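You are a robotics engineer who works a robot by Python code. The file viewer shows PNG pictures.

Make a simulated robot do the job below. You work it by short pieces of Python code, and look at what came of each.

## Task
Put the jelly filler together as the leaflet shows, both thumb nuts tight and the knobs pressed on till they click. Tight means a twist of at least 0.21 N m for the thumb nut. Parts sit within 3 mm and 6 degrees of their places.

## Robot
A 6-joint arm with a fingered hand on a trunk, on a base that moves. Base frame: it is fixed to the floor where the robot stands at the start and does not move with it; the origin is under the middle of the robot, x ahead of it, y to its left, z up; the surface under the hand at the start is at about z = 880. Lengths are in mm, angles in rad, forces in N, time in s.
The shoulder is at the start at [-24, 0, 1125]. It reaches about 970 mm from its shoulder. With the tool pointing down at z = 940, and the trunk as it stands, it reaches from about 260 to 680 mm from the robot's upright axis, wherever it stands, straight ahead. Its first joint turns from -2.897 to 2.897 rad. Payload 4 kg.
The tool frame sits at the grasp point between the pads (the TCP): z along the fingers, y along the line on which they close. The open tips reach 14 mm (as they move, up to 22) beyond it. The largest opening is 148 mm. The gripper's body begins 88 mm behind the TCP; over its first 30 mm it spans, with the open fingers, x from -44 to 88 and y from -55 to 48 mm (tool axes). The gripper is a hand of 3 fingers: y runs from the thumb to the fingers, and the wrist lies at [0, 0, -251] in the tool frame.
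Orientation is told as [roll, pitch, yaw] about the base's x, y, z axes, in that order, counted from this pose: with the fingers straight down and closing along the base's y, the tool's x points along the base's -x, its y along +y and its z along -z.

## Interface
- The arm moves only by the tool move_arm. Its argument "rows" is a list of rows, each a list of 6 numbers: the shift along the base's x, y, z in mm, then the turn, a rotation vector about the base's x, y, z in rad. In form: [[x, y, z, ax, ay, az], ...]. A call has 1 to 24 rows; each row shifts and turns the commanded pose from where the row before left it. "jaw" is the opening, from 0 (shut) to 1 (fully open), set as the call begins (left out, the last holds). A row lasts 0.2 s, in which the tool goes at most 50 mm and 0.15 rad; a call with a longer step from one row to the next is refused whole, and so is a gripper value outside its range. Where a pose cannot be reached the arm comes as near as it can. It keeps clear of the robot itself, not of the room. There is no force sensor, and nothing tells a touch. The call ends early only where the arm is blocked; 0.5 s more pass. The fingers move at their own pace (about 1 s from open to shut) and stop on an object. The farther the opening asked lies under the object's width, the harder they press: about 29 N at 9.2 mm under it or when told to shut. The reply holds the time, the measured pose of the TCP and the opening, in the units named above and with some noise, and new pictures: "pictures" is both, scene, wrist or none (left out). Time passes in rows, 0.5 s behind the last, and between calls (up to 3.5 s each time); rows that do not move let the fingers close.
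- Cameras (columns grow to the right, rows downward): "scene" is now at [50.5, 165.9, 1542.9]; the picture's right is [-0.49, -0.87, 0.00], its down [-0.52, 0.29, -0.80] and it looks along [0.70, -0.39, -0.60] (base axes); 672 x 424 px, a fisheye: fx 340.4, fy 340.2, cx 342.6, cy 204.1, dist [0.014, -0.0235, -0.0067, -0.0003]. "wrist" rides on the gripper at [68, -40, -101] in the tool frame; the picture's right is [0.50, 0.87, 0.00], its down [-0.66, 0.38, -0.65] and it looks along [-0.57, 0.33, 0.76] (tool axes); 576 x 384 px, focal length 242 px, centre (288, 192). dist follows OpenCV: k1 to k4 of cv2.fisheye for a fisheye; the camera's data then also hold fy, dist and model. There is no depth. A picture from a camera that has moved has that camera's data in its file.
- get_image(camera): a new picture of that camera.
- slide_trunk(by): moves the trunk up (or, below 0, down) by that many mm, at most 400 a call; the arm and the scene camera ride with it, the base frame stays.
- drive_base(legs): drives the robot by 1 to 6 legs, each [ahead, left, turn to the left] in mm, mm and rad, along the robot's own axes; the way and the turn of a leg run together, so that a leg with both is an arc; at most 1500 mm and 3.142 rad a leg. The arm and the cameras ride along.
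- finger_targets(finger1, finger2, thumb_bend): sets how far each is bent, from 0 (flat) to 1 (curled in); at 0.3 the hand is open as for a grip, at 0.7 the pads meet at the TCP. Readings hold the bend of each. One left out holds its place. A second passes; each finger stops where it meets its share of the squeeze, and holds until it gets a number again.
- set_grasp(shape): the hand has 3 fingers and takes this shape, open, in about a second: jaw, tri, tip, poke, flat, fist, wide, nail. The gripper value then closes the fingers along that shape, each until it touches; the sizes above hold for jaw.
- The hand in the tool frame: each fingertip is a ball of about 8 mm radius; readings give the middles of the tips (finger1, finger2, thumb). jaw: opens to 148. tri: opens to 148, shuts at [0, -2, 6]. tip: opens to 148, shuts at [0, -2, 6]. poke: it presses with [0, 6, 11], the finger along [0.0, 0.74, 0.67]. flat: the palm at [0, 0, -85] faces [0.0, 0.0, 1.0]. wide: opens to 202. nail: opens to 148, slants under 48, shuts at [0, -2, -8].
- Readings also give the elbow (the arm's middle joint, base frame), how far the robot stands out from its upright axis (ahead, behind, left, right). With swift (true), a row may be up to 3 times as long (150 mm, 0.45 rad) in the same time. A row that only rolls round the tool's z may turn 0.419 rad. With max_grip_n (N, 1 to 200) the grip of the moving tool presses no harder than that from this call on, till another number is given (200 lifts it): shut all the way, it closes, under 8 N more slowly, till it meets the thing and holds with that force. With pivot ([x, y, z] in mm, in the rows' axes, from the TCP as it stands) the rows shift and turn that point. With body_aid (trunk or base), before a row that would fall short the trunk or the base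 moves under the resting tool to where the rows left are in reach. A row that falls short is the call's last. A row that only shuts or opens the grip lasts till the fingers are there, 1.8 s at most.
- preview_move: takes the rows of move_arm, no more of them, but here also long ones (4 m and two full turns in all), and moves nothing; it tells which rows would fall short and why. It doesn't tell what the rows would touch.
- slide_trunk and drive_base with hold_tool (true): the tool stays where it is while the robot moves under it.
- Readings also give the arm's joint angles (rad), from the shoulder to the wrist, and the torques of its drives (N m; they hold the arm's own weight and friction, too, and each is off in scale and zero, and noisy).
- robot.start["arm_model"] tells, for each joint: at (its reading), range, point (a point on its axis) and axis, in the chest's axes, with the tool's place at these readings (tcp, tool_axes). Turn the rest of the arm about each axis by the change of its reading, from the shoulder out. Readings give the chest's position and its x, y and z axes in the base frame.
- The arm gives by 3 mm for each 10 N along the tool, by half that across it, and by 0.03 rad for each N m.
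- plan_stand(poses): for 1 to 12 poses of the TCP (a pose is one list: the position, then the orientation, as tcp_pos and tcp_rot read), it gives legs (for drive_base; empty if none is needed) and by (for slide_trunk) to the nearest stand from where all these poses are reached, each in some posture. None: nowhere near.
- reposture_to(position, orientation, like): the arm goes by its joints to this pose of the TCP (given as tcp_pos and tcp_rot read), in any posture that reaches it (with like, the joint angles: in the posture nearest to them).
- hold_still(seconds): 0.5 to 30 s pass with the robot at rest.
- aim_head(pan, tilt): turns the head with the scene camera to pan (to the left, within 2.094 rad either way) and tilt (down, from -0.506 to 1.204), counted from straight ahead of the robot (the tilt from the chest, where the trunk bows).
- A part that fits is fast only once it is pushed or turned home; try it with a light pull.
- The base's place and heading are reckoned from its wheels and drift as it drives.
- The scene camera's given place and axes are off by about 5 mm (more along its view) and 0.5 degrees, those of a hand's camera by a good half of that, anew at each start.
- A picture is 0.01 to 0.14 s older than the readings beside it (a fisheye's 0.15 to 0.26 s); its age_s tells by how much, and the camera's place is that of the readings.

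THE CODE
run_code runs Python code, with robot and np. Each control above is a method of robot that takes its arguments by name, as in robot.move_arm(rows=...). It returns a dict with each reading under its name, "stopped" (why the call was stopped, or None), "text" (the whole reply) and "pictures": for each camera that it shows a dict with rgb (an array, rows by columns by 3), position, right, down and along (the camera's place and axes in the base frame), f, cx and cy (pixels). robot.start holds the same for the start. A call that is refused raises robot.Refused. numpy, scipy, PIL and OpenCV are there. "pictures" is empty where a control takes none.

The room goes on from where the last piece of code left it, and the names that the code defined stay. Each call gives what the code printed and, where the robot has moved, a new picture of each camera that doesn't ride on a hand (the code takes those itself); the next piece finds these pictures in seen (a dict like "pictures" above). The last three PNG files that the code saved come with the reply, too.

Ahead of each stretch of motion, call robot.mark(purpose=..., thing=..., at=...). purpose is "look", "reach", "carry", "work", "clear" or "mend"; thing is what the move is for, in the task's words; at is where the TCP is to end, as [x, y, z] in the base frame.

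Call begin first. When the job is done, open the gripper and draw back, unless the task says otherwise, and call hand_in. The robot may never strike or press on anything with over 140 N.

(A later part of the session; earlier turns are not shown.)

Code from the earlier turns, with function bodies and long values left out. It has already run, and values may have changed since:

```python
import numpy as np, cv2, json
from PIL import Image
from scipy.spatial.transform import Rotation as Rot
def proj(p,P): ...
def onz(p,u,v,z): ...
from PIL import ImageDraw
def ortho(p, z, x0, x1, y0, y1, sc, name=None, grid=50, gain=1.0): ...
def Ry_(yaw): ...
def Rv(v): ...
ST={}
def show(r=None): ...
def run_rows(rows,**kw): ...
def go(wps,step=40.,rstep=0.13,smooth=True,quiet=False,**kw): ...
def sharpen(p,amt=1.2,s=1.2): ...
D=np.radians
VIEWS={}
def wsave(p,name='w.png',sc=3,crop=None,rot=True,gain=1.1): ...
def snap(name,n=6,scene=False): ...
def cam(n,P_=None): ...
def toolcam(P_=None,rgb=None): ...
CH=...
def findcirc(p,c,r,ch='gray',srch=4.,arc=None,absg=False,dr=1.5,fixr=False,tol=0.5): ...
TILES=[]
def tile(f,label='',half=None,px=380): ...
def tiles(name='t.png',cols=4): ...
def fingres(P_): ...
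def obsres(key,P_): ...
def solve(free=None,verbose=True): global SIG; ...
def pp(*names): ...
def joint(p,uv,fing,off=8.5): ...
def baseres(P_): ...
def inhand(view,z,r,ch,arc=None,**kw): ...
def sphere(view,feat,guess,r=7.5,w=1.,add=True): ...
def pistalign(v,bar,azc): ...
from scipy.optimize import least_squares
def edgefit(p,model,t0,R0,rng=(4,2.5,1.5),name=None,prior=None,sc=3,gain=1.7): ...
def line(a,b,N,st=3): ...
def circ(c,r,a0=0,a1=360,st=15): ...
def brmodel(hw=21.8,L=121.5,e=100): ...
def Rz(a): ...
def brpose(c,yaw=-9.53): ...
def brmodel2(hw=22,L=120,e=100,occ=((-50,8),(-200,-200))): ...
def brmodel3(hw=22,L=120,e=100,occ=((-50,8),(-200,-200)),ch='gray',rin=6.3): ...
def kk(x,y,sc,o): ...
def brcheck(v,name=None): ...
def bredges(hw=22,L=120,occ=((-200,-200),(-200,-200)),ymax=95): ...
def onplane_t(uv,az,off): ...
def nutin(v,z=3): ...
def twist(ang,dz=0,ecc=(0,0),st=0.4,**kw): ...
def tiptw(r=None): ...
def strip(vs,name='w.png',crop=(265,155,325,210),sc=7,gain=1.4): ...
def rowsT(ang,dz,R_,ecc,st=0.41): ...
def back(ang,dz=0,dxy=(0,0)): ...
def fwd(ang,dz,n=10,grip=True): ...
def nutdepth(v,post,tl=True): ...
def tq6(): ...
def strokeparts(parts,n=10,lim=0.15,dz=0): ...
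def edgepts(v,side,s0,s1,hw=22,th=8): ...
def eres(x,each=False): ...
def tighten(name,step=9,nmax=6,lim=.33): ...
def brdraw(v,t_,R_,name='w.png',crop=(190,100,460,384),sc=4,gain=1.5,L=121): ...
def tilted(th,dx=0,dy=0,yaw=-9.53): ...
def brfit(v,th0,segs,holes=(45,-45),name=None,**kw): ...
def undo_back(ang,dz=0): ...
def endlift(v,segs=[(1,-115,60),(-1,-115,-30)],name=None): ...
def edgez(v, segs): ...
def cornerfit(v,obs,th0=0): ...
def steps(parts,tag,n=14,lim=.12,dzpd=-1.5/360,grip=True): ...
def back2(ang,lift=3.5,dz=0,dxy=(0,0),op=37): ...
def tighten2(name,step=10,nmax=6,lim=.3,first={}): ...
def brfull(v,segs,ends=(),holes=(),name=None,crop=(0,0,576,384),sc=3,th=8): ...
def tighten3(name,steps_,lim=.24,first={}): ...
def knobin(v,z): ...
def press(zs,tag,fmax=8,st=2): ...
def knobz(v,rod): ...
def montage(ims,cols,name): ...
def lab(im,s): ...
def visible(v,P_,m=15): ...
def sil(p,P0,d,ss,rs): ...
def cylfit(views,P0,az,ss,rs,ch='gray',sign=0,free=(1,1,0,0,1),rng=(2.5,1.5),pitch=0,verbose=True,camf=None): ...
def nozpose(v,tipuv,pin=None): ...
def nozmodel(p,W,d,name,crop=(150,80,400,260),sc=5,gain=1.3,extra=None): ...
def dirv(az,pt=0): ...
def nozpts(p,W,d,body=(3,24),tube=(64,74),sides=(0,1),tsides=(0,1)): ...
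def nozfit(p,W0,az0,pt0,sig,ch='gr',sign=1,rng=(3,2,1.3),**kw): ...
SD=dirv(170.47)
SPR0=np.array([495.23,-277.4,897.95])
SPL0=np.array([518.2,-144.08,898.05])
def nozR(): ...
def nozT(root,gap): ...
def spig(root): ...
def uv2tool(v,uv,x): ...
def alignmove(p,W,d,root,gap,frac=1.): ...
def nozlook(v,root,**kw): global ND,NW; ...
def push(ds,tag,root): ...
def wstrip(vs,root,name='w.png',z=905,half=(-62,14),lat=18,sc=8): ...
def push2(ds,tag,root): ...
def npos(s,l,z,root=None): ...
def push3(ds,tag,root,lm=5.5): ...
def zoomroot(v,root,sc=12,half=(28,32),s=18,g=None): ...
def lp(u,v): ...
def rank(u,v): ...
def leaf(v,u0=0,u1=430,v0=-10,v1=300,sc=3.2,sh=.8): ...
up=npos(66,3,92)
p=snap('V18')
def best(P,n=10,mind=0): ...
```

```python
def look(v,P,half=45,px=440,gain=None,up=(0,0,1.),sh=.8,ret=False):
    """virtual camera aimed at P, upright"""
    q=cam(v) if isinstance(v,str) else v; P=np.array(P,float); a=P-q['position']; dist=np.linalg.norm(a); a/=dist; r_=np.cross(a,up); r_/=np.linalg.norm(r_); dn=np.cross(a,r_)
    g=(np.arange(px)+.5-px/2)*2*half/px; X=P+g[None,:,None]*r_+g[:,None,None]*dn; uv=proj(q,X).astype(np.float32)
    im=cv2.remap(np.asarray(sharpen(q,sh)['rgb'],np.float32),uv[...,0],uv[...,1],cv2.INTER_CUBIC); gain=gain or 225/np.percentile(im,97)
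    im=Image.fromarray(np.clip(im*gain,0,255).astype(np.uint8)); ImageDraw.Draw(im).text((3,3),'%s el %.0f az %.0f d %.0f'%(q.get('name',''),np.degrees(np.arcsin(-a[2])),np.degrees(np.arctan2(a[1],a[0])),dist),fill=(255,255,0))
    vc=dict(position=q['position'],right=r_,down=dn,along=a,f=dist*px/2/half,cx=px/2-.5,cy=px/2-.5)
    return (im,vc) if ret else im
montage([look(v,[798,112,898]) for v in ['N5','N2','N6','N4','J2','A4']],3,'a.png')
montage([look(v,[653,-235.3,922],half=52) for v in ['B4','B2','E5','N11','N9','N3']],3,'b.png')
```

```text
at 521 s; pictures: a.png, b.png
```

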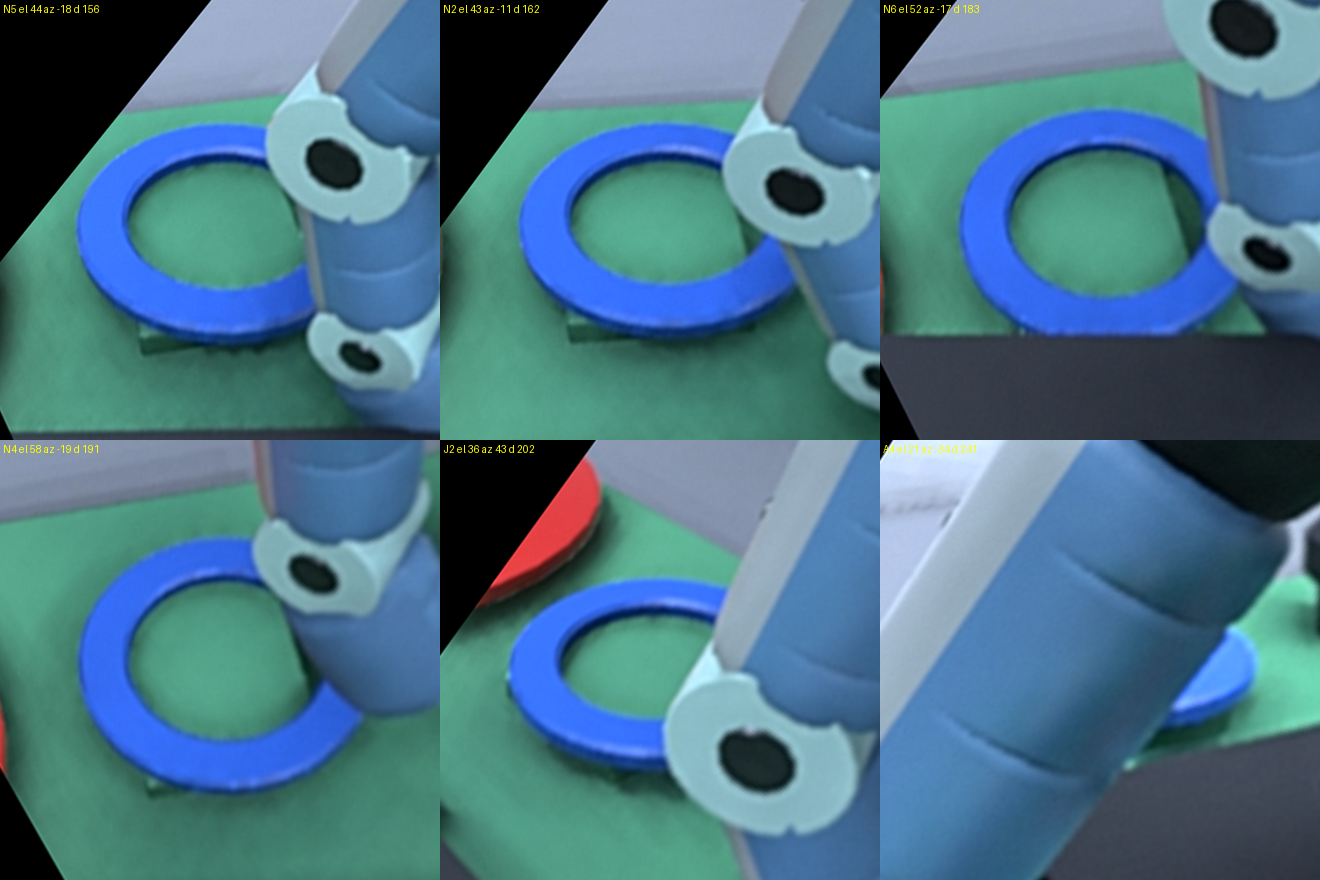

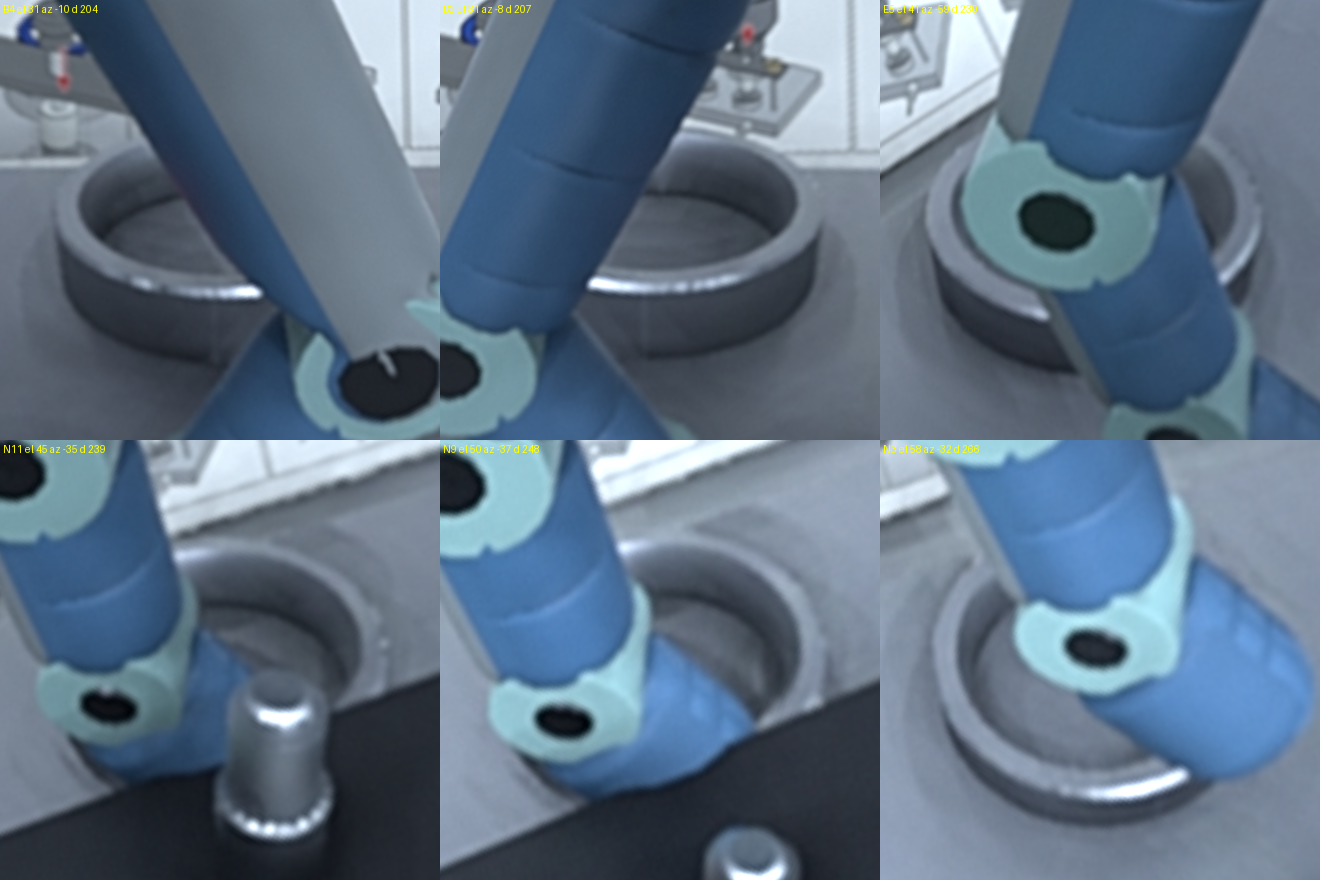

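```python
print(CH.keys())
ims=[]
for v in ['N5','N2','N6','N4','N1','J2','J1','J3','Q3','A2','A7','S1']:
    im=ortho(cam(v),897,748,848,62,162,3.6,grid=10,gain=1.3); ImageDraw.Draw(im).text((150,3),v,fill=(255,255,0)); ims.append(im)
montage(ims,4,'a.png')
```

```text
dict_keys(['red', 'gray', 'dark', 'notgreen', 'green', 'yellow', 'blue', 'R', '-R', '-red', '-yellow', '-G', 'G', 'gr'])
at 521 s; pictures: a.png
```

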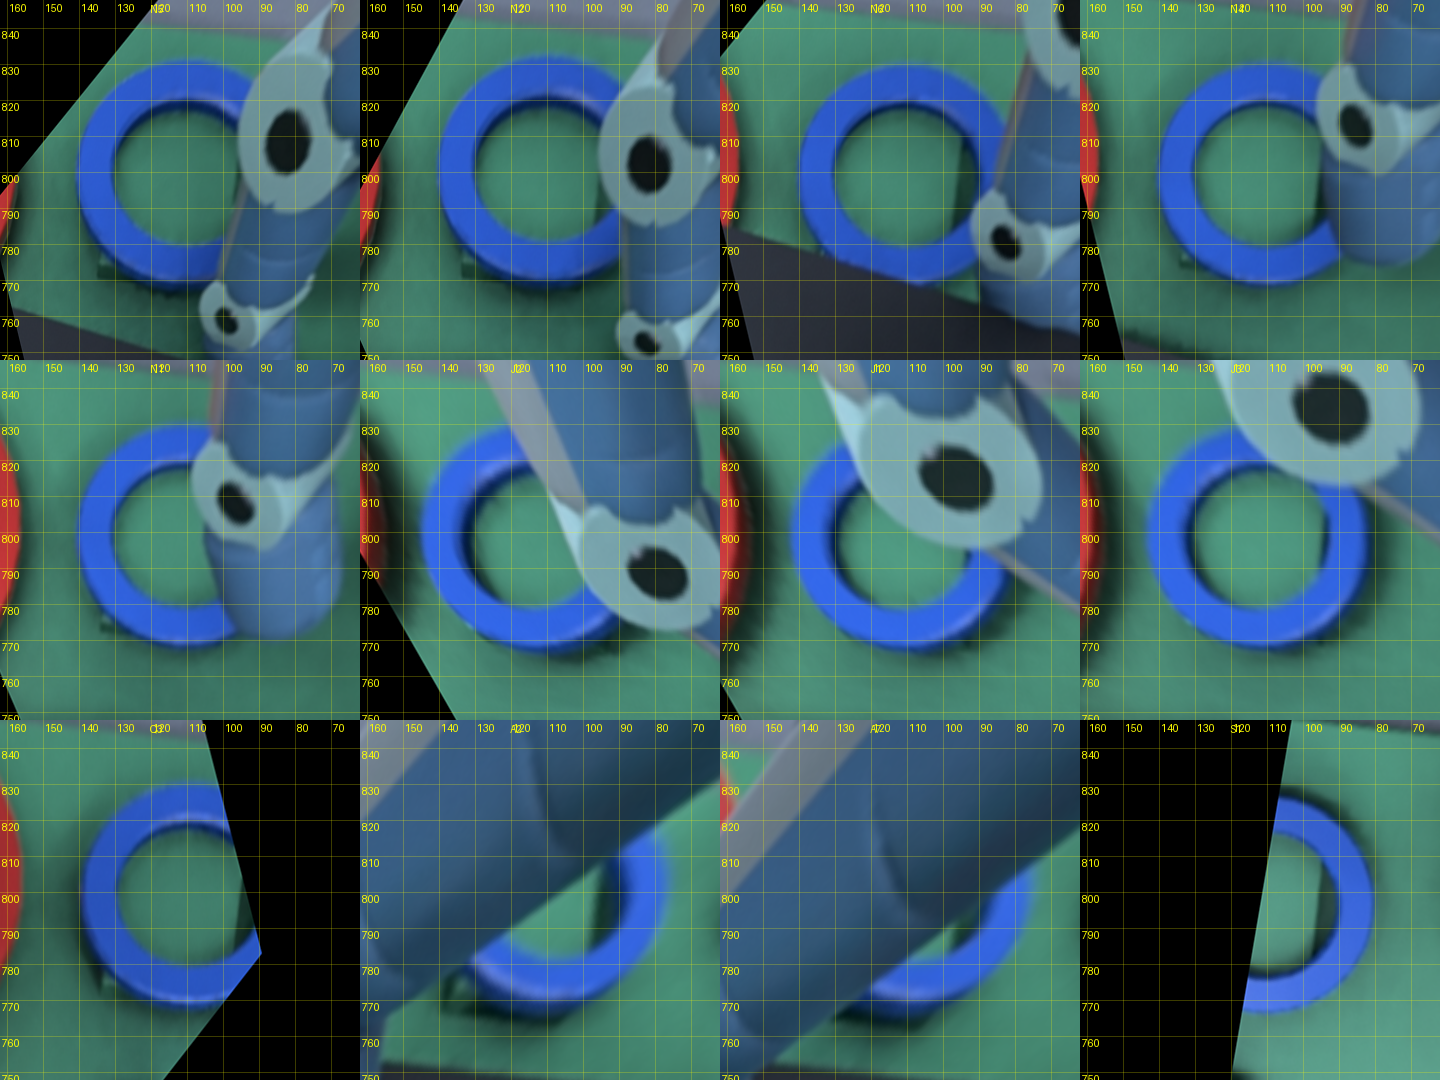

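```python
def pv(wps):
    rows=[]; c=ST['cp'].copy(); R=ST['cR'].copy()
    for P,Rn_ in wps:
        Rn_=R if Rn_ is None else Rn_; rows.append([float(x) for x in np.r_[np.array(P)-c,Rot.from_matrix(Rn_@R.T).as_rotvec()]]); c=np.array(P,float); R=Rn_
    print(robot.preview_move(rows=rows)['text'])
R1=Ry_(D(-99.5)); R2=Ry_(D(-159.5))
pv([([500,0,1000],Ry_(D(-40))),([798,111,950],R1),([798,111,906],R1),([798,111,960],R1),([690,-120,980],R2),([653,-235,970],R2),([653,-235,940],R2),([653,-235,1040],R2),([653,-235,1070],R2),([653,-235,1090],R2),([653,-235,1110],R2),([653,-235,1130],R2)])
print(robot.start['arm_model'])
```

```text
would fall short: row 11, 12 (row 11: the arm is stretched; short by 4.0 mm and 0.0 rad; no clear posture reaches the last pose from here; it does with the base 100.0 mm ahead and 0.0 to the left; it does with the tool turned by [-0.209, -0.471, 0.0] rad about the base axes; with body_aid the robot looks for a place from which the rows are in reach)
fingertips at the last pose, as now bent (base frame): [[677.0, -238.0, 1126.0], [641.0, -251.0, 1126.0], [647.0, -213.0, 1127.0]]
{'at': [-0.31119, -0.00017, 0.0, 1.73905, -0.04241, 1.27618, -1.24931], 'range': [[-2.86234, 2.86234], [-1.46608, 2.05949], [0.0, 0.0], [0.03491, 2.56563], [-2.86234, 2.86234], [-2.00713, 2.00713], [-3.00197, 3.00197]], 'point': [[30.0, 0.0, -167.5], [30.0, 0.0, 0.0], [30.0, 0.0, 112.3], [66.1, 11.6, 374.4], [176.0, 47.0, 393.4], [396.6, 117.9, 354.1], [405.8, 117.9, 284.7]], 'axis': [[0.0, 0.0, -1.0], [-0.3062, 0.952, 0.0], [0.0, 0.0, 0.0], [-0.3062, 0.952, 0.0], [0.9385, 0.3019, -0.1673], [-0.3127, 0.9489, -0.0418], [0.1326, 0.0001, -0.9912]], 'slides': [False, False, False, False, False, False, False], 'tcp': [429.8, 117.9, 105.6], 'tool_axes': [[-0.9912, 0.0005, -0.1326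], [0.0005, 1.0, 0.0001], [0.1326, 0.0001, -0.9912]]}
at 521 s; pictures: scene
```

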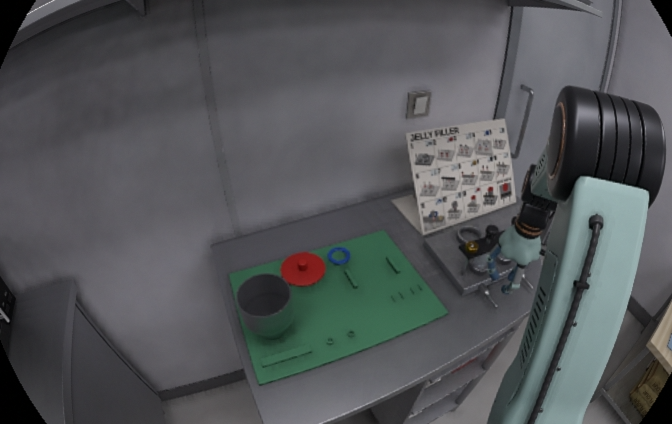

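```python
G0=np.array([798,111.5,900.])
robot.mark(purpose="reach",thing="blue gasket",at=[798,111.5,906])
go([(np.array([500,-10,990.]),Ry_(D(-35))),(np.array([740,90,975.]),Ry_(D(-92))),(np.array([797,111,945.]),R1,30),(np.array([797,111,932.]),R1,15)],step=45,jaw=76/148)
p=snap('X1'); wsave(p,'a.png',2,gain=1.2)
TILES.clear()
f=findcirc(p,G0,30,'blue',srch=4); tile(f,'outer'); print(f['c'],f['r'],f['frac'])
tiles()
```

```text
t 524.4 stop None pos [799.1, 112.0, 935.5] rot [-0.001, 0.001, -1.736] w 75.6 | cmd [797.0, 111.0, 932.0] [0.0, 0.0, -1.737]
   q [0.236, 0.794, 0.0, 1.159, 0.037, 1.061, -0.084] tq [0.57, -21.59, 0.25, -6.39, -0.14, -0.04, -0.06] tips [[39.0, 22.9, 6.6], [-39.0, 22.8, 5.3], [-0.4, -46.0, 4.9]]
[797.1 110.7 900. ] 30.225431653801625 1.0
at 524 s; pictures: scene, a.png, t.png
```

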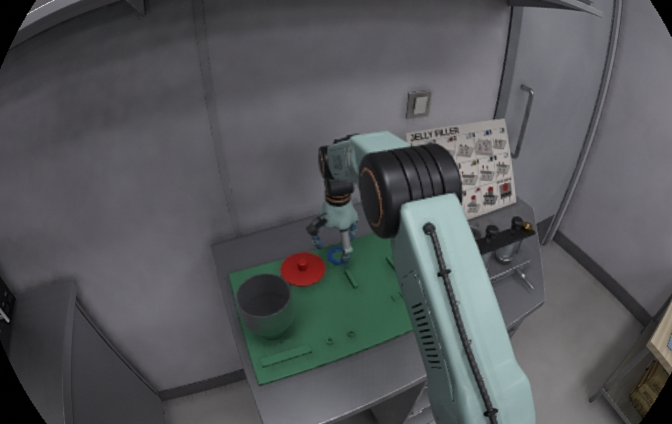

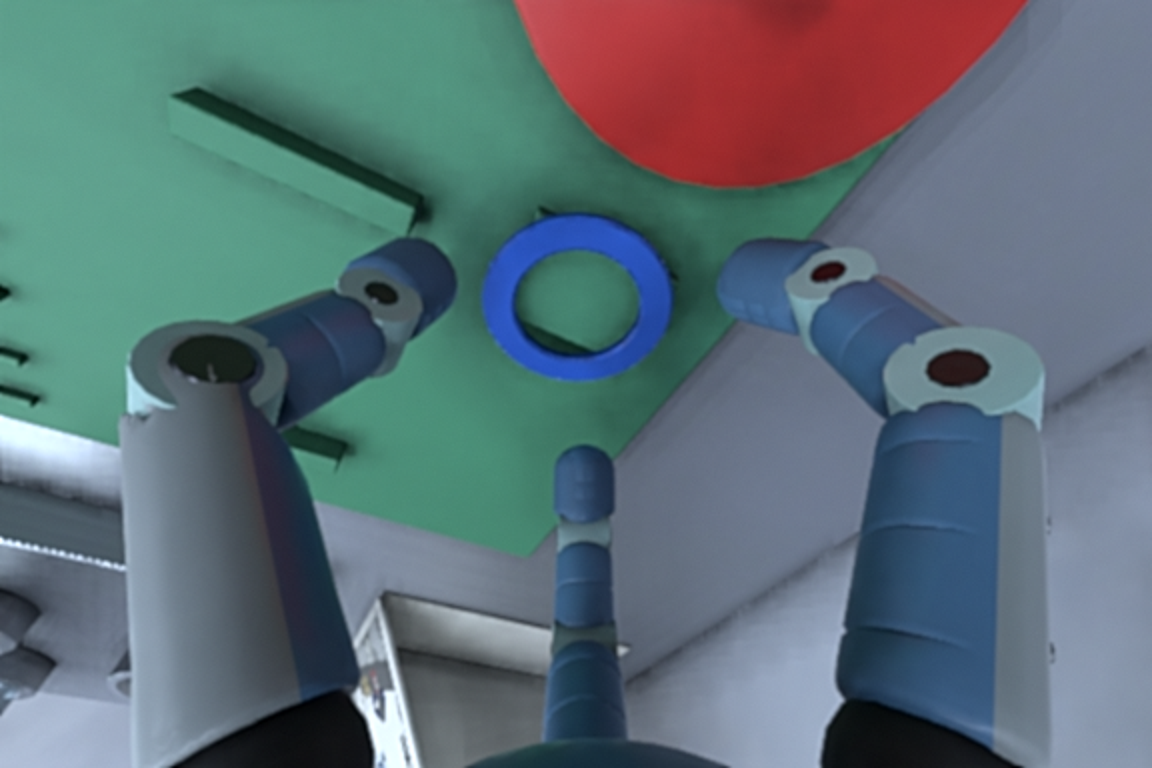

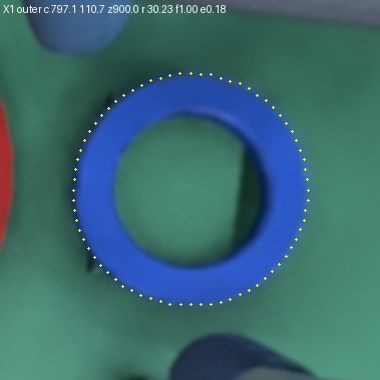

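```python
def edgepts(q,c,r,angs,ch,sign,w=2.5):
    a=D(np.array(angs,float)); u=np.stack([np.cos(a),np.sin(a),0*a],1); t=np.stack([-np.sin(a),np.cos(a),0*a],1); P=np.array(c)+r*u
    uv=proj(q,P); tv=proj(q,P+.1*t)-uv; n=np.stack([tv[:,1],-tv[:,0]],1); n/=np.linalg.norm(n,axis=1)[:,None]; n*=np.sign(((proj(q,P+.1*u)-uv)*n).sum(1))[:,None]
    img=CH[ch](np.asarray(q['rgb'],np.float32)).astype(np.float32); sm=lambda z:cv2.remap(img,z[...,0].astype(np.float32),z[...,1].astype(np.float32),cv2.INTER_CUBIC,borderMode=cv2.BORDER_REPLICATE)
    s=np.arange(-w,w+.01,.1)[:,None,None]; g=sm(uv+(s-.8)*n)-sm(uv+(s+.8)*n); g=abs(g) if sign==0 else g*sign; g=cv2.GaussianBlur(g,(1,0),0,sigmaY=2); i=g.argmax(0); gm=g.max(0)
    ok=(i>0)&(i<len(s)-1)&(gm>max(2.5,.35*np.median(gm)))&(uv[:,0]>3)&(uv[:,0]<572)&(uv[:,1]>3)&(uv[:,1]<380)
    return u[ok],(uv+s[i,0]*n)[ok],n[ok]
def multifit(items,x0,geo,ws=(3,2,1.5),sig=None,vs=0.5):
    """items: (view, key, angs, ch, sign); geo(x,key)->(c,r); per-view xy offsets with prior vs"""
    views=sorted({i[0] for i in items}); n0=len(x0); x=np.r_[x0,np.zeros(3*len(views))]; cams={v:cam(v) for v in views}
    off=lambda x,v:x[n0+3*views.index(v):][:3]
    for w in ws:
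        dat=[]
        for v,key,angs,ch,sg in items:
            c,r=geo(x,key); dat.append(edgepts(cams[v],np.array(c)+off(x,v),r,angs,ch,sg,w))
        def res(x,each=False):
            o=[]
            for (v,key,*_),(u,U,n) in zip(items,dat):
                c,r=geo(x,key); o.append(((proj(cams[v],np.array(c)+off(x,v)+r*u)-U)*n).sum(1)/3 if len(u) else np.zeros(0))
            if each: return o
            return np.concatenate(o+[x[n0:]/vs*.3]+([(x[:n0]-x0)/np.array(sig)*.3] if sig is not None else []))
        s=least_squares(res,x,loss='soft_l1',f_scale=.15); x=s.x
    print('x',np.round(x[:n0],2).tolist(),'offs',{v:off(x,v).round(1).tolist() for v in views})
    print([(i[0],i[1],len(o),round(float(np.std(o)*3),2) if len(o) else None) for i,o in zip(items,res(x,True))])
    return x[:n0]
def azof(v,P): d_=np.array(P)[:2]-cam(v)['position'][:2]; return np.degrees(np.arctan2(d_[1],d_[0]))
def geo(x,key): return {'ot':([x[0],x[1],x[2]],x[4]),'ob':([x[0],x[1],x[3]],x[4]),'it':([x[0],x[1],x[2]],x[5]),'ib':([x[0],x[1],x[3]],x[5])}[key]
it=[]
for v,lo,hi in [('X1',-70,70),('N5',5,70),('N2',5,70),('N4',0,70),('J2',15,70),('Q3',-0,70)]:
    a=azof(v,G0); it+=[(v,'ot',a+np.arange(lo,hi,5),'blue',1),(v,'it',a+180+np.arange(-60,(60 if v=='X1' else 20),6),'blue',-1),(v,'ob',a+180+np.arange(-55,(55 if v=='X1' else 15),5),'blue',1)]
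x=multifit(it,[797.3,111,900.5,897,30,20],geo)
for u in [(412,232),(418,208),(430,212),(172,96),(543,208),(676,275)]: print(u,onz(p,u[0]/2,u[1]/2,897).round(1))
```

```text
x [797.15, 110.5, 901.19, 896.68, 29.35, 20.45] offs {'J2': [-1.1, 0.0, -0.0], 'N2': [0.2, -0.2, 0.2], 'N4': [0.7, 0.1, 0.2], 'N5': [-0.2, 0.4, -0.2], 'Q3': [-0.0, -0.6, -0.0], 'X1': [0.0, 0.0, -0.1]}
[('X1', 'ot', 28, 0.25), ('X1', 'it', 20, 0.33), ('X1', 'ob', 22, 0.32), ('N5', 'ot', 13, 0.14), ('N5', 'it', 14, 0.17), ('N5', 'ob', 14, 0.45), ('N2', 'ot', 13, 0.09), ('N2', 'it', 14, 0.2), ('N2', 'ob', 13, 0.51), ('N4', 'ot', 14, 0.18), ('N4', 'it', 14, 0.19), ('N4', 'ob', 14, 0.25), ('J2', 'ot', 11, 0.17), ('J2', 'it', 11, 0.15), ('J2', 'ob', 12, 0.18), ('Q3', 'ot', 11, 0.23), ('Q3', 'it', 14, 0.24), ('Q3', 'ob', 14, 0.53)]
(412, 232) [743.9 115.6 897. ]
(418, 208) [744.4 123.3 897. ]
(430, 212) [747.8 123.4 897. ]
(172, 96) [683.5 129.6 897. ]
(543, 208) [777.3 136.  897. ]
(676, 275) [822.3 131.  897. ]
at 524 s; pictures: none, as the robot has not moved
```

```python
GC=np.array([797.15,110.5,901.2])
go([(np.array([795.4,109.7,916.]),R1,10),(np.array([795.4,109.7,903.6]),R1,6)],jaw=69/148)
p=snap('X2'); print(p['T'])
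TILES.clear(); f=findcirc(p,GC,29.5,'blue',srch=3,arc=[(azof('X2',GC)-50,azof('X2',GC)-10),(azof('X2',GC)+10,azof('X2',GC)+50),(azof('X2',GC)+70,azof('X2',GC)+90),(azof('X2',GC)-90,azof('X2',GC)-70)],fixr=True); tile(f); tiles(); print(f['c']-p['T'])
wsave(p,'a.png',3,(150,60,430,290),gain=1.3)
```

```text
t 525.9 stop None pos [797.6, 109.6, 905.1] rot [-0.001, 0.001, -1.734] w 67.6 | cmd [795.4, 109.7, 903.6] [0.0, 0.0, -1.737]
   q [0.237, 0.827, 0.0, 1.185, 0.038, 1.002, -0.089] tq [0.25, -22.14, -0.1, -6.6, -0.1, -0.09, -0.07] tips [[37.0, 21.4, 6.1], [-35.9, 20.9, 5.8], [-0.6, -42.1, 5.6]]
[797.5 110.9 905.9]
[ 0.4 -0.5 -4.7]
at 526 s; pictures: scene, t.png, a.png
```

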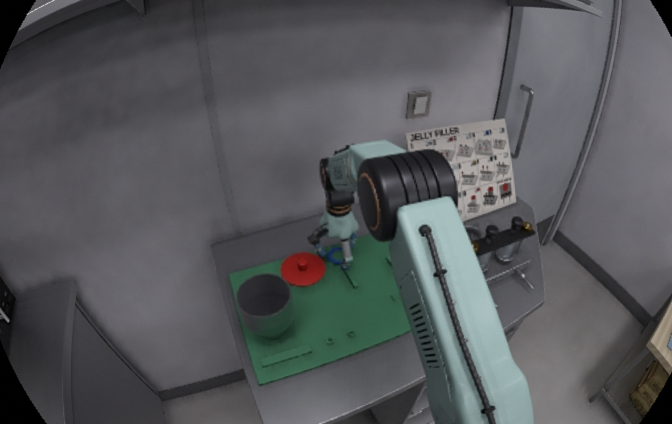

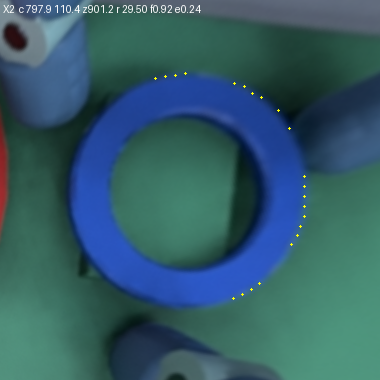

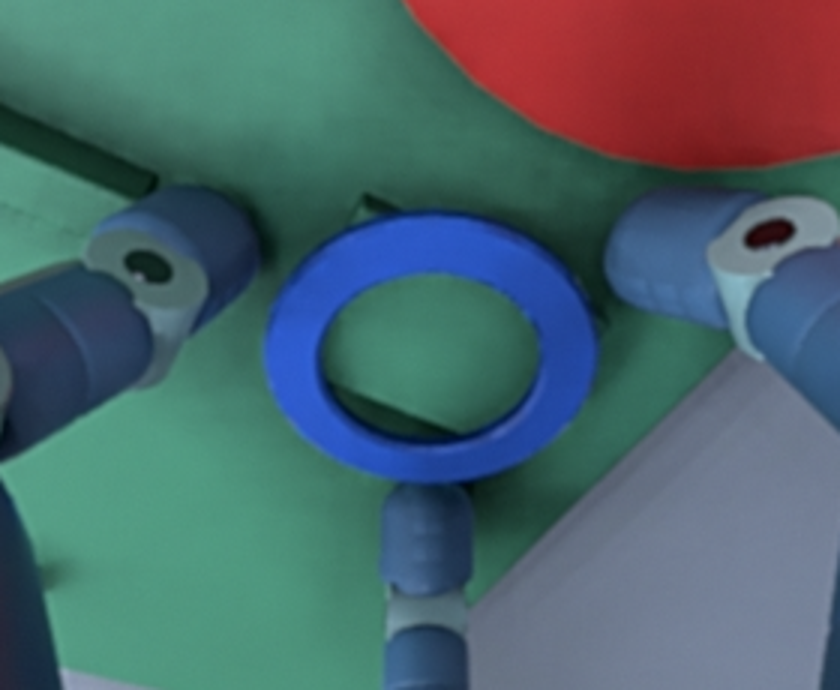

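```python
r=run_rows([[0,0,0.6,0,0,0],[0,0,0,0,0,0],[0,0,0,0,0,0]],jaw=53/148,max_grip_n=16); show(r)
p=snap('X3',n=3)
robot.mark(purpose="carry",thing="blue gasket",at=[653,-235,944])
go([(ST['cp']+[0,0,24],None,8)],smooth=False)
p=snap('X4')
montage([wsave(cam(v),None,3,(150,60,430,290),gain=1.3) or Image.new('RGB',(10,10)) for v in[]] or [Image.fromarray(np.clip(np.asarray(cam(v)['rgb'],np.float32)*1.3,0,255).astype(np.uint8)).crop((170,80,410,290)).resize((720,630),Image.BICUBIC) for v in('X3','X4')],2,'a.png')
```

```text
t 527.5 stop None pos [797.6, 109.6, 905.2] rot [-0.001, 0.001, -1.734] w 56.1 | cmd [795.4, 109.7, 904.2] [0.0, 0.0, -1.737]
   q [0.237, 0.827, 0.0, 1.185, 0.038, 1.004, -0.089] tq [0.45, -22.49, -0.17, -6.79, -0.05, -0.04, -0.05] tips [[31.2, 17.0, 4.9], [-30.9, 16.4, 5.2], [0.0, -34.8, 5.0]]
t 528.5 stop None pos [796.4, 110.3, 929.8] rot [-0.001, 0.001, -1.734] w 56.1 | cmd [795.4, 109.7, 928.2] [0.0, 0.0, -1.737]
   q [0.237, 0.792, 0.0, 1.178, 0.038, 1.045, -0.089] tq [0.75, -21.78, -0.22, -7.41, -0.03, 0.07, -0.03] tips [[29.6, 16.4, 5.5], [-31.1, 17.4, 5.6], [0.7, -34.1, 4.0]]
at 528 s; pictures: scene, a.png
```

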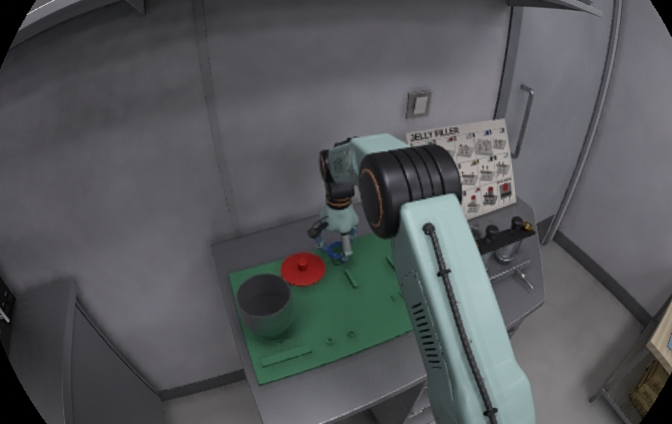

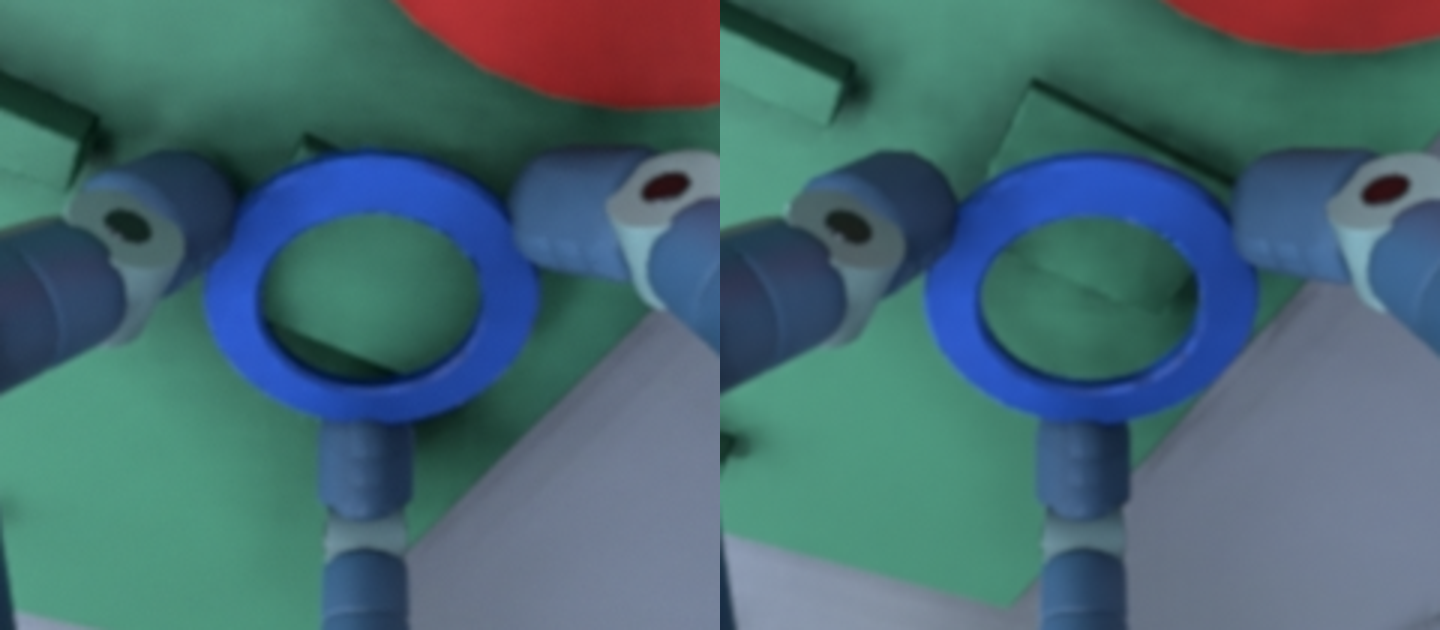

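```python
def ringfit(v,c0=(0,0,4.),ro=29.35,ri=20.45,th=4.5,show_=None):
    """ring in tool frame; returns centre of top face (tool) and normal"""
    t=toolcam(rgb=VIEWS[v]['rgb']); F=np.diag([1.,-1,-1])
    for k_ in('position','right','down','along'): t[k_]=F@t[k_]
    a0=np.degrees(np.arctan2(*(-t['position'][[1,0]])))
    def arc(r,z,angs,ch,sg):
        a=D(np.array(angs,float)); u=np.stack([np.cos(a),np.sin(a),0*a],1); return (r*u+[0,0,z],u,ch,sg)
    CH['bl2']=lambda a:a[...,2]-a[...,1]
    m=[arc(ro,0,a0+np.r_[-85:-18:4,22:86:4],'bl2',1),arc(ri,0,a0+180+np.r_[-65:66:5],'bl2',-1),arc(ro,-th,a0+180+np.r_[-40:41:4],'bl2',1)]
    c,R,e,n=edgefit(t,m,F@np.array(c0,float),np.eye(3),rng=(4,2.5,1.5),name=show_,prior=np.array([5,5,5,.1,.1,.001]))
    print(v,'ring top centre (tool)',(F@c).round(2).tolist(),'normal',(F@R[:,2]).round(3).tolist(),'rms',round(e,2),n)
    return F@c,F@R[:,2]
for v in('X2','X3','X4'): rc,rn=ringfit(v)
SH=np.array([653.1,-235.3,928.7])
go([(np.array([770,60,965.]),Ry_(D(-108))),(np.array([700,-70,980.]),Ry_(D(-135))),(np.array([662,-190,980.]),R2),(np.array([652,-235.5,974.]),R2,25),(np.array([652,-235.5,962.]),R2,12)],step=40)
p=snap('X5'); wsave(p,'a.png',2,gain=1.2); rc,rn=ringfit('X5',show_='b.png')
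```

```text
X2 ring top centre (tool) [-0.97, 0.74, 5.06] normal [0.005, -0.008, -1.0] rms 0.39 81
X3 ring top centre (tool) [-0.5, 0.49, 4.26] normal [-0.0, -0.014, -1.0] rms 0.38 79
X4 ring top centre (tool) [-0.71, 0.51, 4.24] normal [-0.012, -0.005, -1.0] rms 0.31 81
t 531.5 stop None pos [653.2, -233.4, 963.2] rot [-0.003, -0.005, -2.781] w 56.1 | cmd [652.0, -235.5, 962.0] [0.0, 0.0, -2.784]
   q [0.815, 0.963, 0.0, 0.808, 0.098, 1.285, 0.375] tq [1.64, -23.33, 0.2, -7.57, -0.13, -0.11, -0.02] tips [[31.0, 17.9, 6.0], [-30.6, 18.4, 4.6], [0.7, -34.1, 4.0]]
X5 ring top centre (tool) [-0.03, 0.91, 3.95] normal [-0.003, 0.04, -0.999] rms 0.58 75
at 531 s; pictures: scene, a.png, b.png
```

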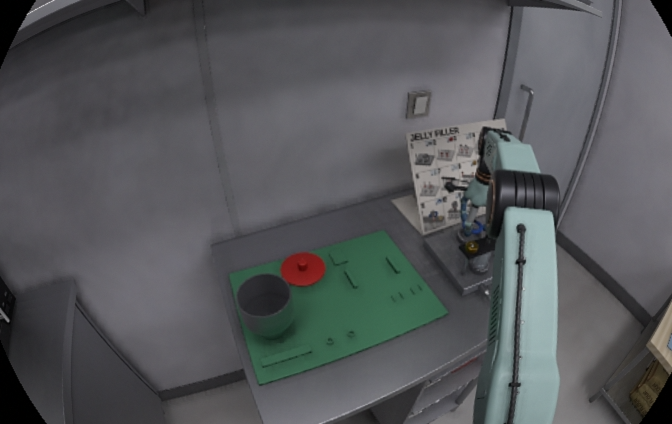

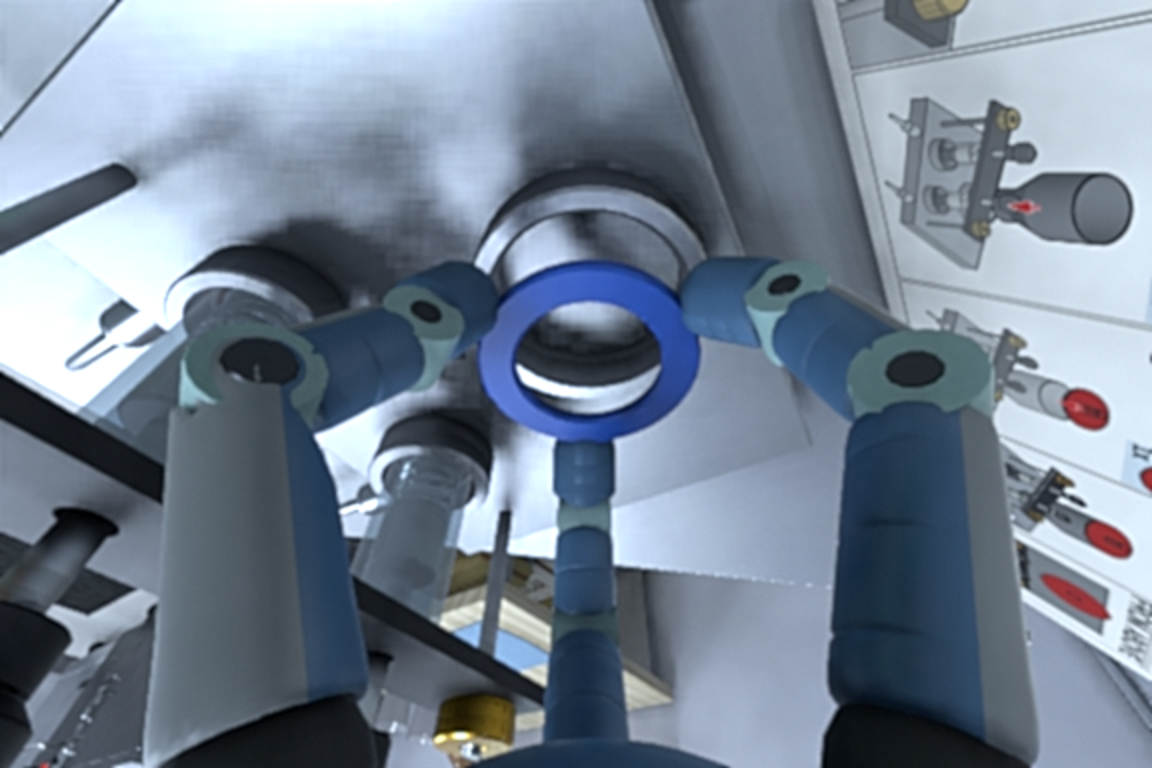

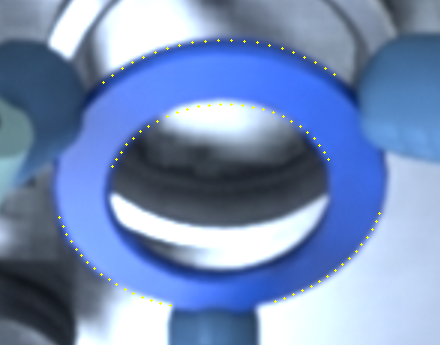

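```python
im=ortho(p,928.7,603,703,-285,-185,9,grid=0,gain=1.0); dr=ImageDraw.Draw(im)
for rr in(31,32.5,38):
    for a in np.arange(0,360,4.):
        q=SH+rr*dirv(a); X,Y=(-185-q[1])*9,(703-q[0])*9; dr.ellipse([X-1,Y-1,X+1,Y+1],fill=(255,255,0))
im.save('a.png')
print(azof('X5',SH))
wsave(p,'b.png',7,(225,70,370,220),gain=1.0)
```

```text
-127.33719059328199
at 531 s; pictures: a.png, b.png
```

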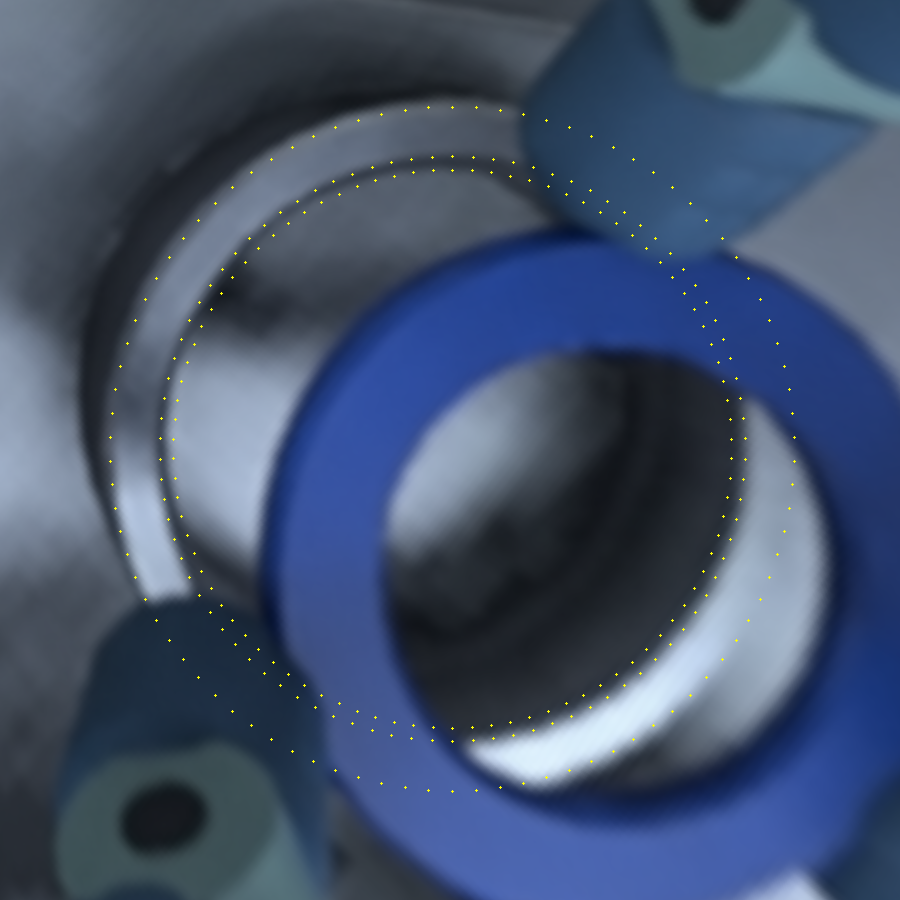

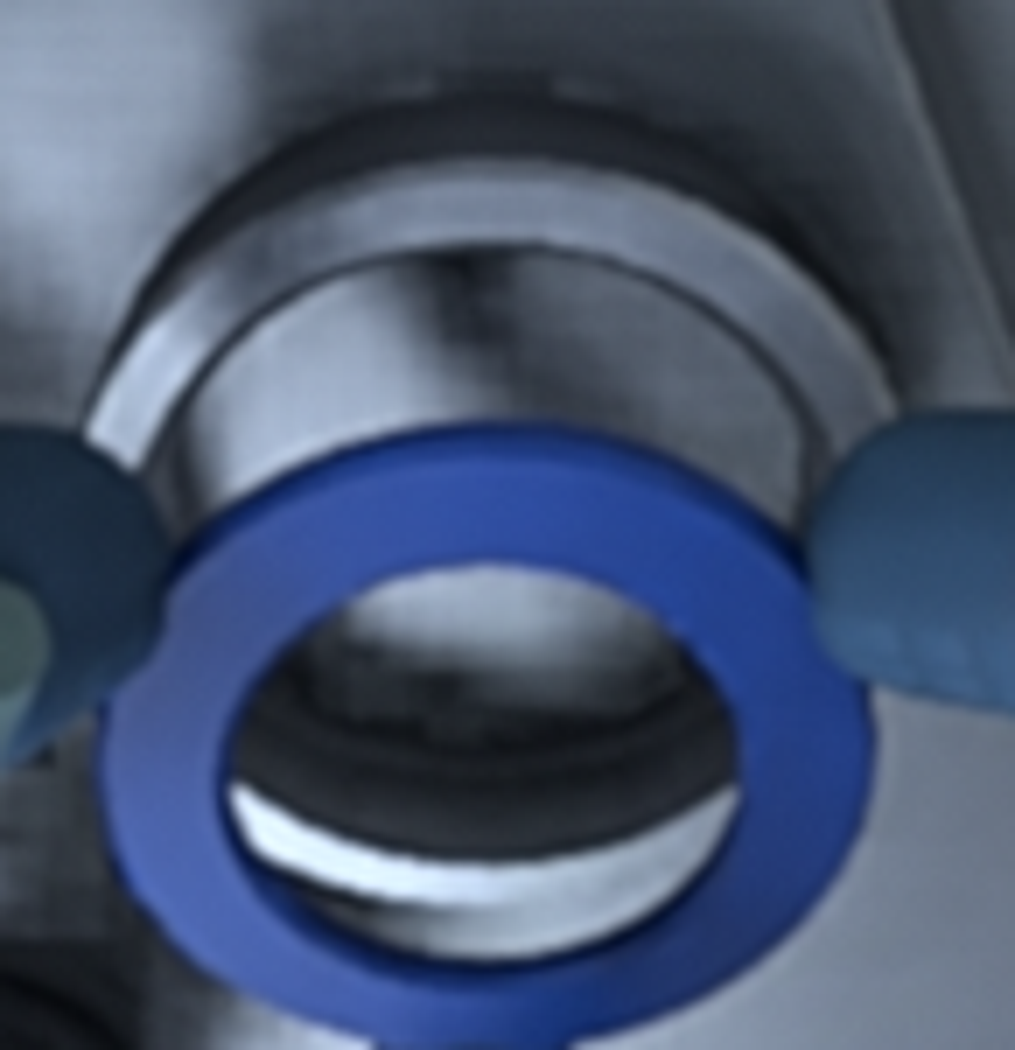

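```python
def sockfit(v,arcs_near=(-60,55),arcs_far=(-35,35)):
    q=cam(v); a=azof(v,SH)
    x=np.array([SH[0],SH[1],32.4,38.3])
    for w in(2.5,1.5):
        c=[x[0],x[1],SH[2]]
        dat=[(2,)+edgepts(q,c,x[2],a+180+np.arange(*arcs_near,4.),'gray',-1,w),(3,)+edgepts(q,c,x[3],a+180+np.arange(*arcs_near,4.),'gray',1,w)]
        if arcs_far: dat.append((2,)+edgepts(q,c,x[2],a+np.arange(*arcs_far,4.),'gray',-1,w))
        res=lambda x:np.concatenate([((proj(q,np.array([x[0],x[1],SH[2]])+x[k]*u)-U)*n).sum(1) for k,u,U,n in dat])
        s=least_squares(res,x,loss='soft_l1',f_scale=.3); x=s.x
    print(v,'socket',x.round(2).tolist(),'rms',np.std(s.fun).round(2),len(s.fun)); return np.array([x[0],x[1],SH[2]])
sc_=sockfit('X5')
RC=np.array([-0.5,0.6,4.2]); rw=p['T']+p['R']@RC; print('ring',rw.round(2),'T',p['T'].round(2),'err',(rw-sc_).round(2), 'tilt',p['R'][:,2].round(4))
```

```text
X5 socket [653.1, -235.17, 32.71, 38.74] rms 0.28 72
ring [ 653.  -234.2  959.1] T [ 653.2 -233.4  963.3] err [-0.1  1.  30.4] tilt [-0.  0. -1.]
at 531 s; pictures: none, as the robot has not moved
```

```python
go([(np.array([652,-236.4,943.2]),R2,6)])
p=snap('X6'); rc,rn=ringfit('X6')
im=ortho(p,928.7,603,703,-285,-185,9,grid=0,gain=1.0); dr=ImageDraw.Draw(im)
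for rr in(32.7,38.7):
    for a in np.arange(0,360,4.):
        q=SH+rr*dirv(a); X,Y=(-185-q[1])*9,(703-q[0])*9; dr.ellipse([X-1,Y-1,X+1,Y+1],fill=(255,255,0))
im.save('a.png')
sc_=sockfit('X6',(-40,40),(-30,30))
rw=p['T']+p['R']@RC; print('ring',rw.round(2),'T',p['T'].round(2),'err',(rw-sc_).round(2), 'tilt',p['R'][:,2].round(4))
```

```text
t 532.6 stop None pos [654.0, -234.9, 945.1] rot [-0.001, -0.005, -2.781] w 56.1 | cmd [652.0, -236.4, 943.2] [0.0, 0.0, -2.784]
   q [0.815, 0.986, 0.0, 0.817, 0.098, 1.253, 0.374] tq [1.62, -23.29, -0.43, -7.52, -0.1, 0.02, 0.02] tips [[31.0, 17.9, 6.0], [-30.7, 16.7, 5.3], [0.7, -34.1, 4.0]]
X6 ring top centre (tool) [-1.35, 1.32, 5.77] normal [0.022, 0.01, -1.0] rms 0.6 77
X6 socket [653.93, -234.58, 32.71, 38.37] rms 0.48 39
ring [ 653.5 -235.6  940.6] T [ 653.8 -234.9  944.8] err [-0.4 -1.  11.9] tilt [-0. -0. -1.]
at 533 s; pictures: scene, a.png
```

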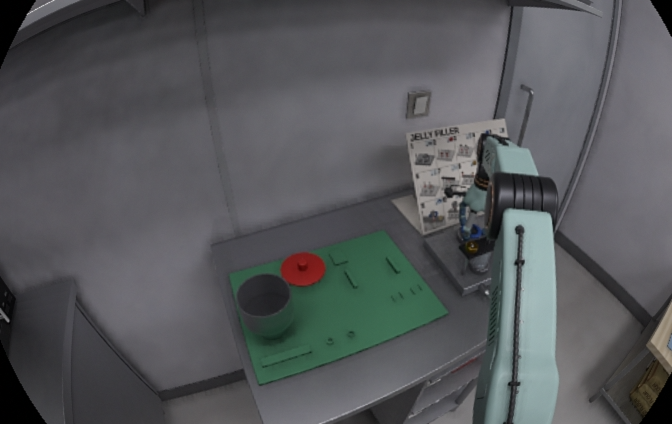

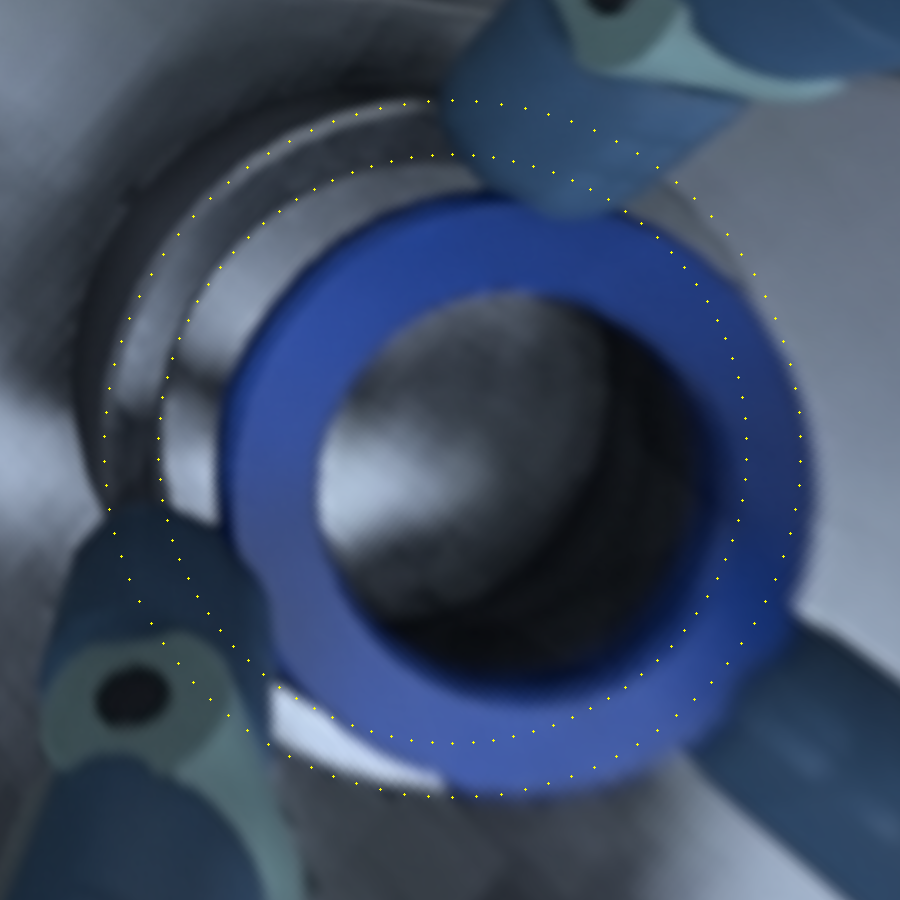

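```python
robot.mark(purpose="clear",thing="blue gasket",at=[652,-236,980])
r=run_rows([[0,0,0,0,0,0]],jaw=68/148,max_grip_n=200); show(r)
p=snap('X7'); wsave(p,'a.png',4,(190,70,400,260),gain=1.2)
```

```text
t 533.8 stop None pos [653.9, -234.8, 945.0] rot [-0.001, -0.005, -2.781] w 68.0 | cmd [652.0, -236.4, 943.2] [0.0, 0.0, -2.784]
   q [0.815, 0.986, 0.0, 0.817, 0.098, 1.253, 0.374] tq [2.6, -23.39, -0.17, -7.35, -0.03, -0.08, -0.02] tips [[36.7, 20.6, 5.0], [-35.6, 21.6, 6.5], [0.2, -41.7, 6.4]]
at 534 s; pictures: scene, a.png
```

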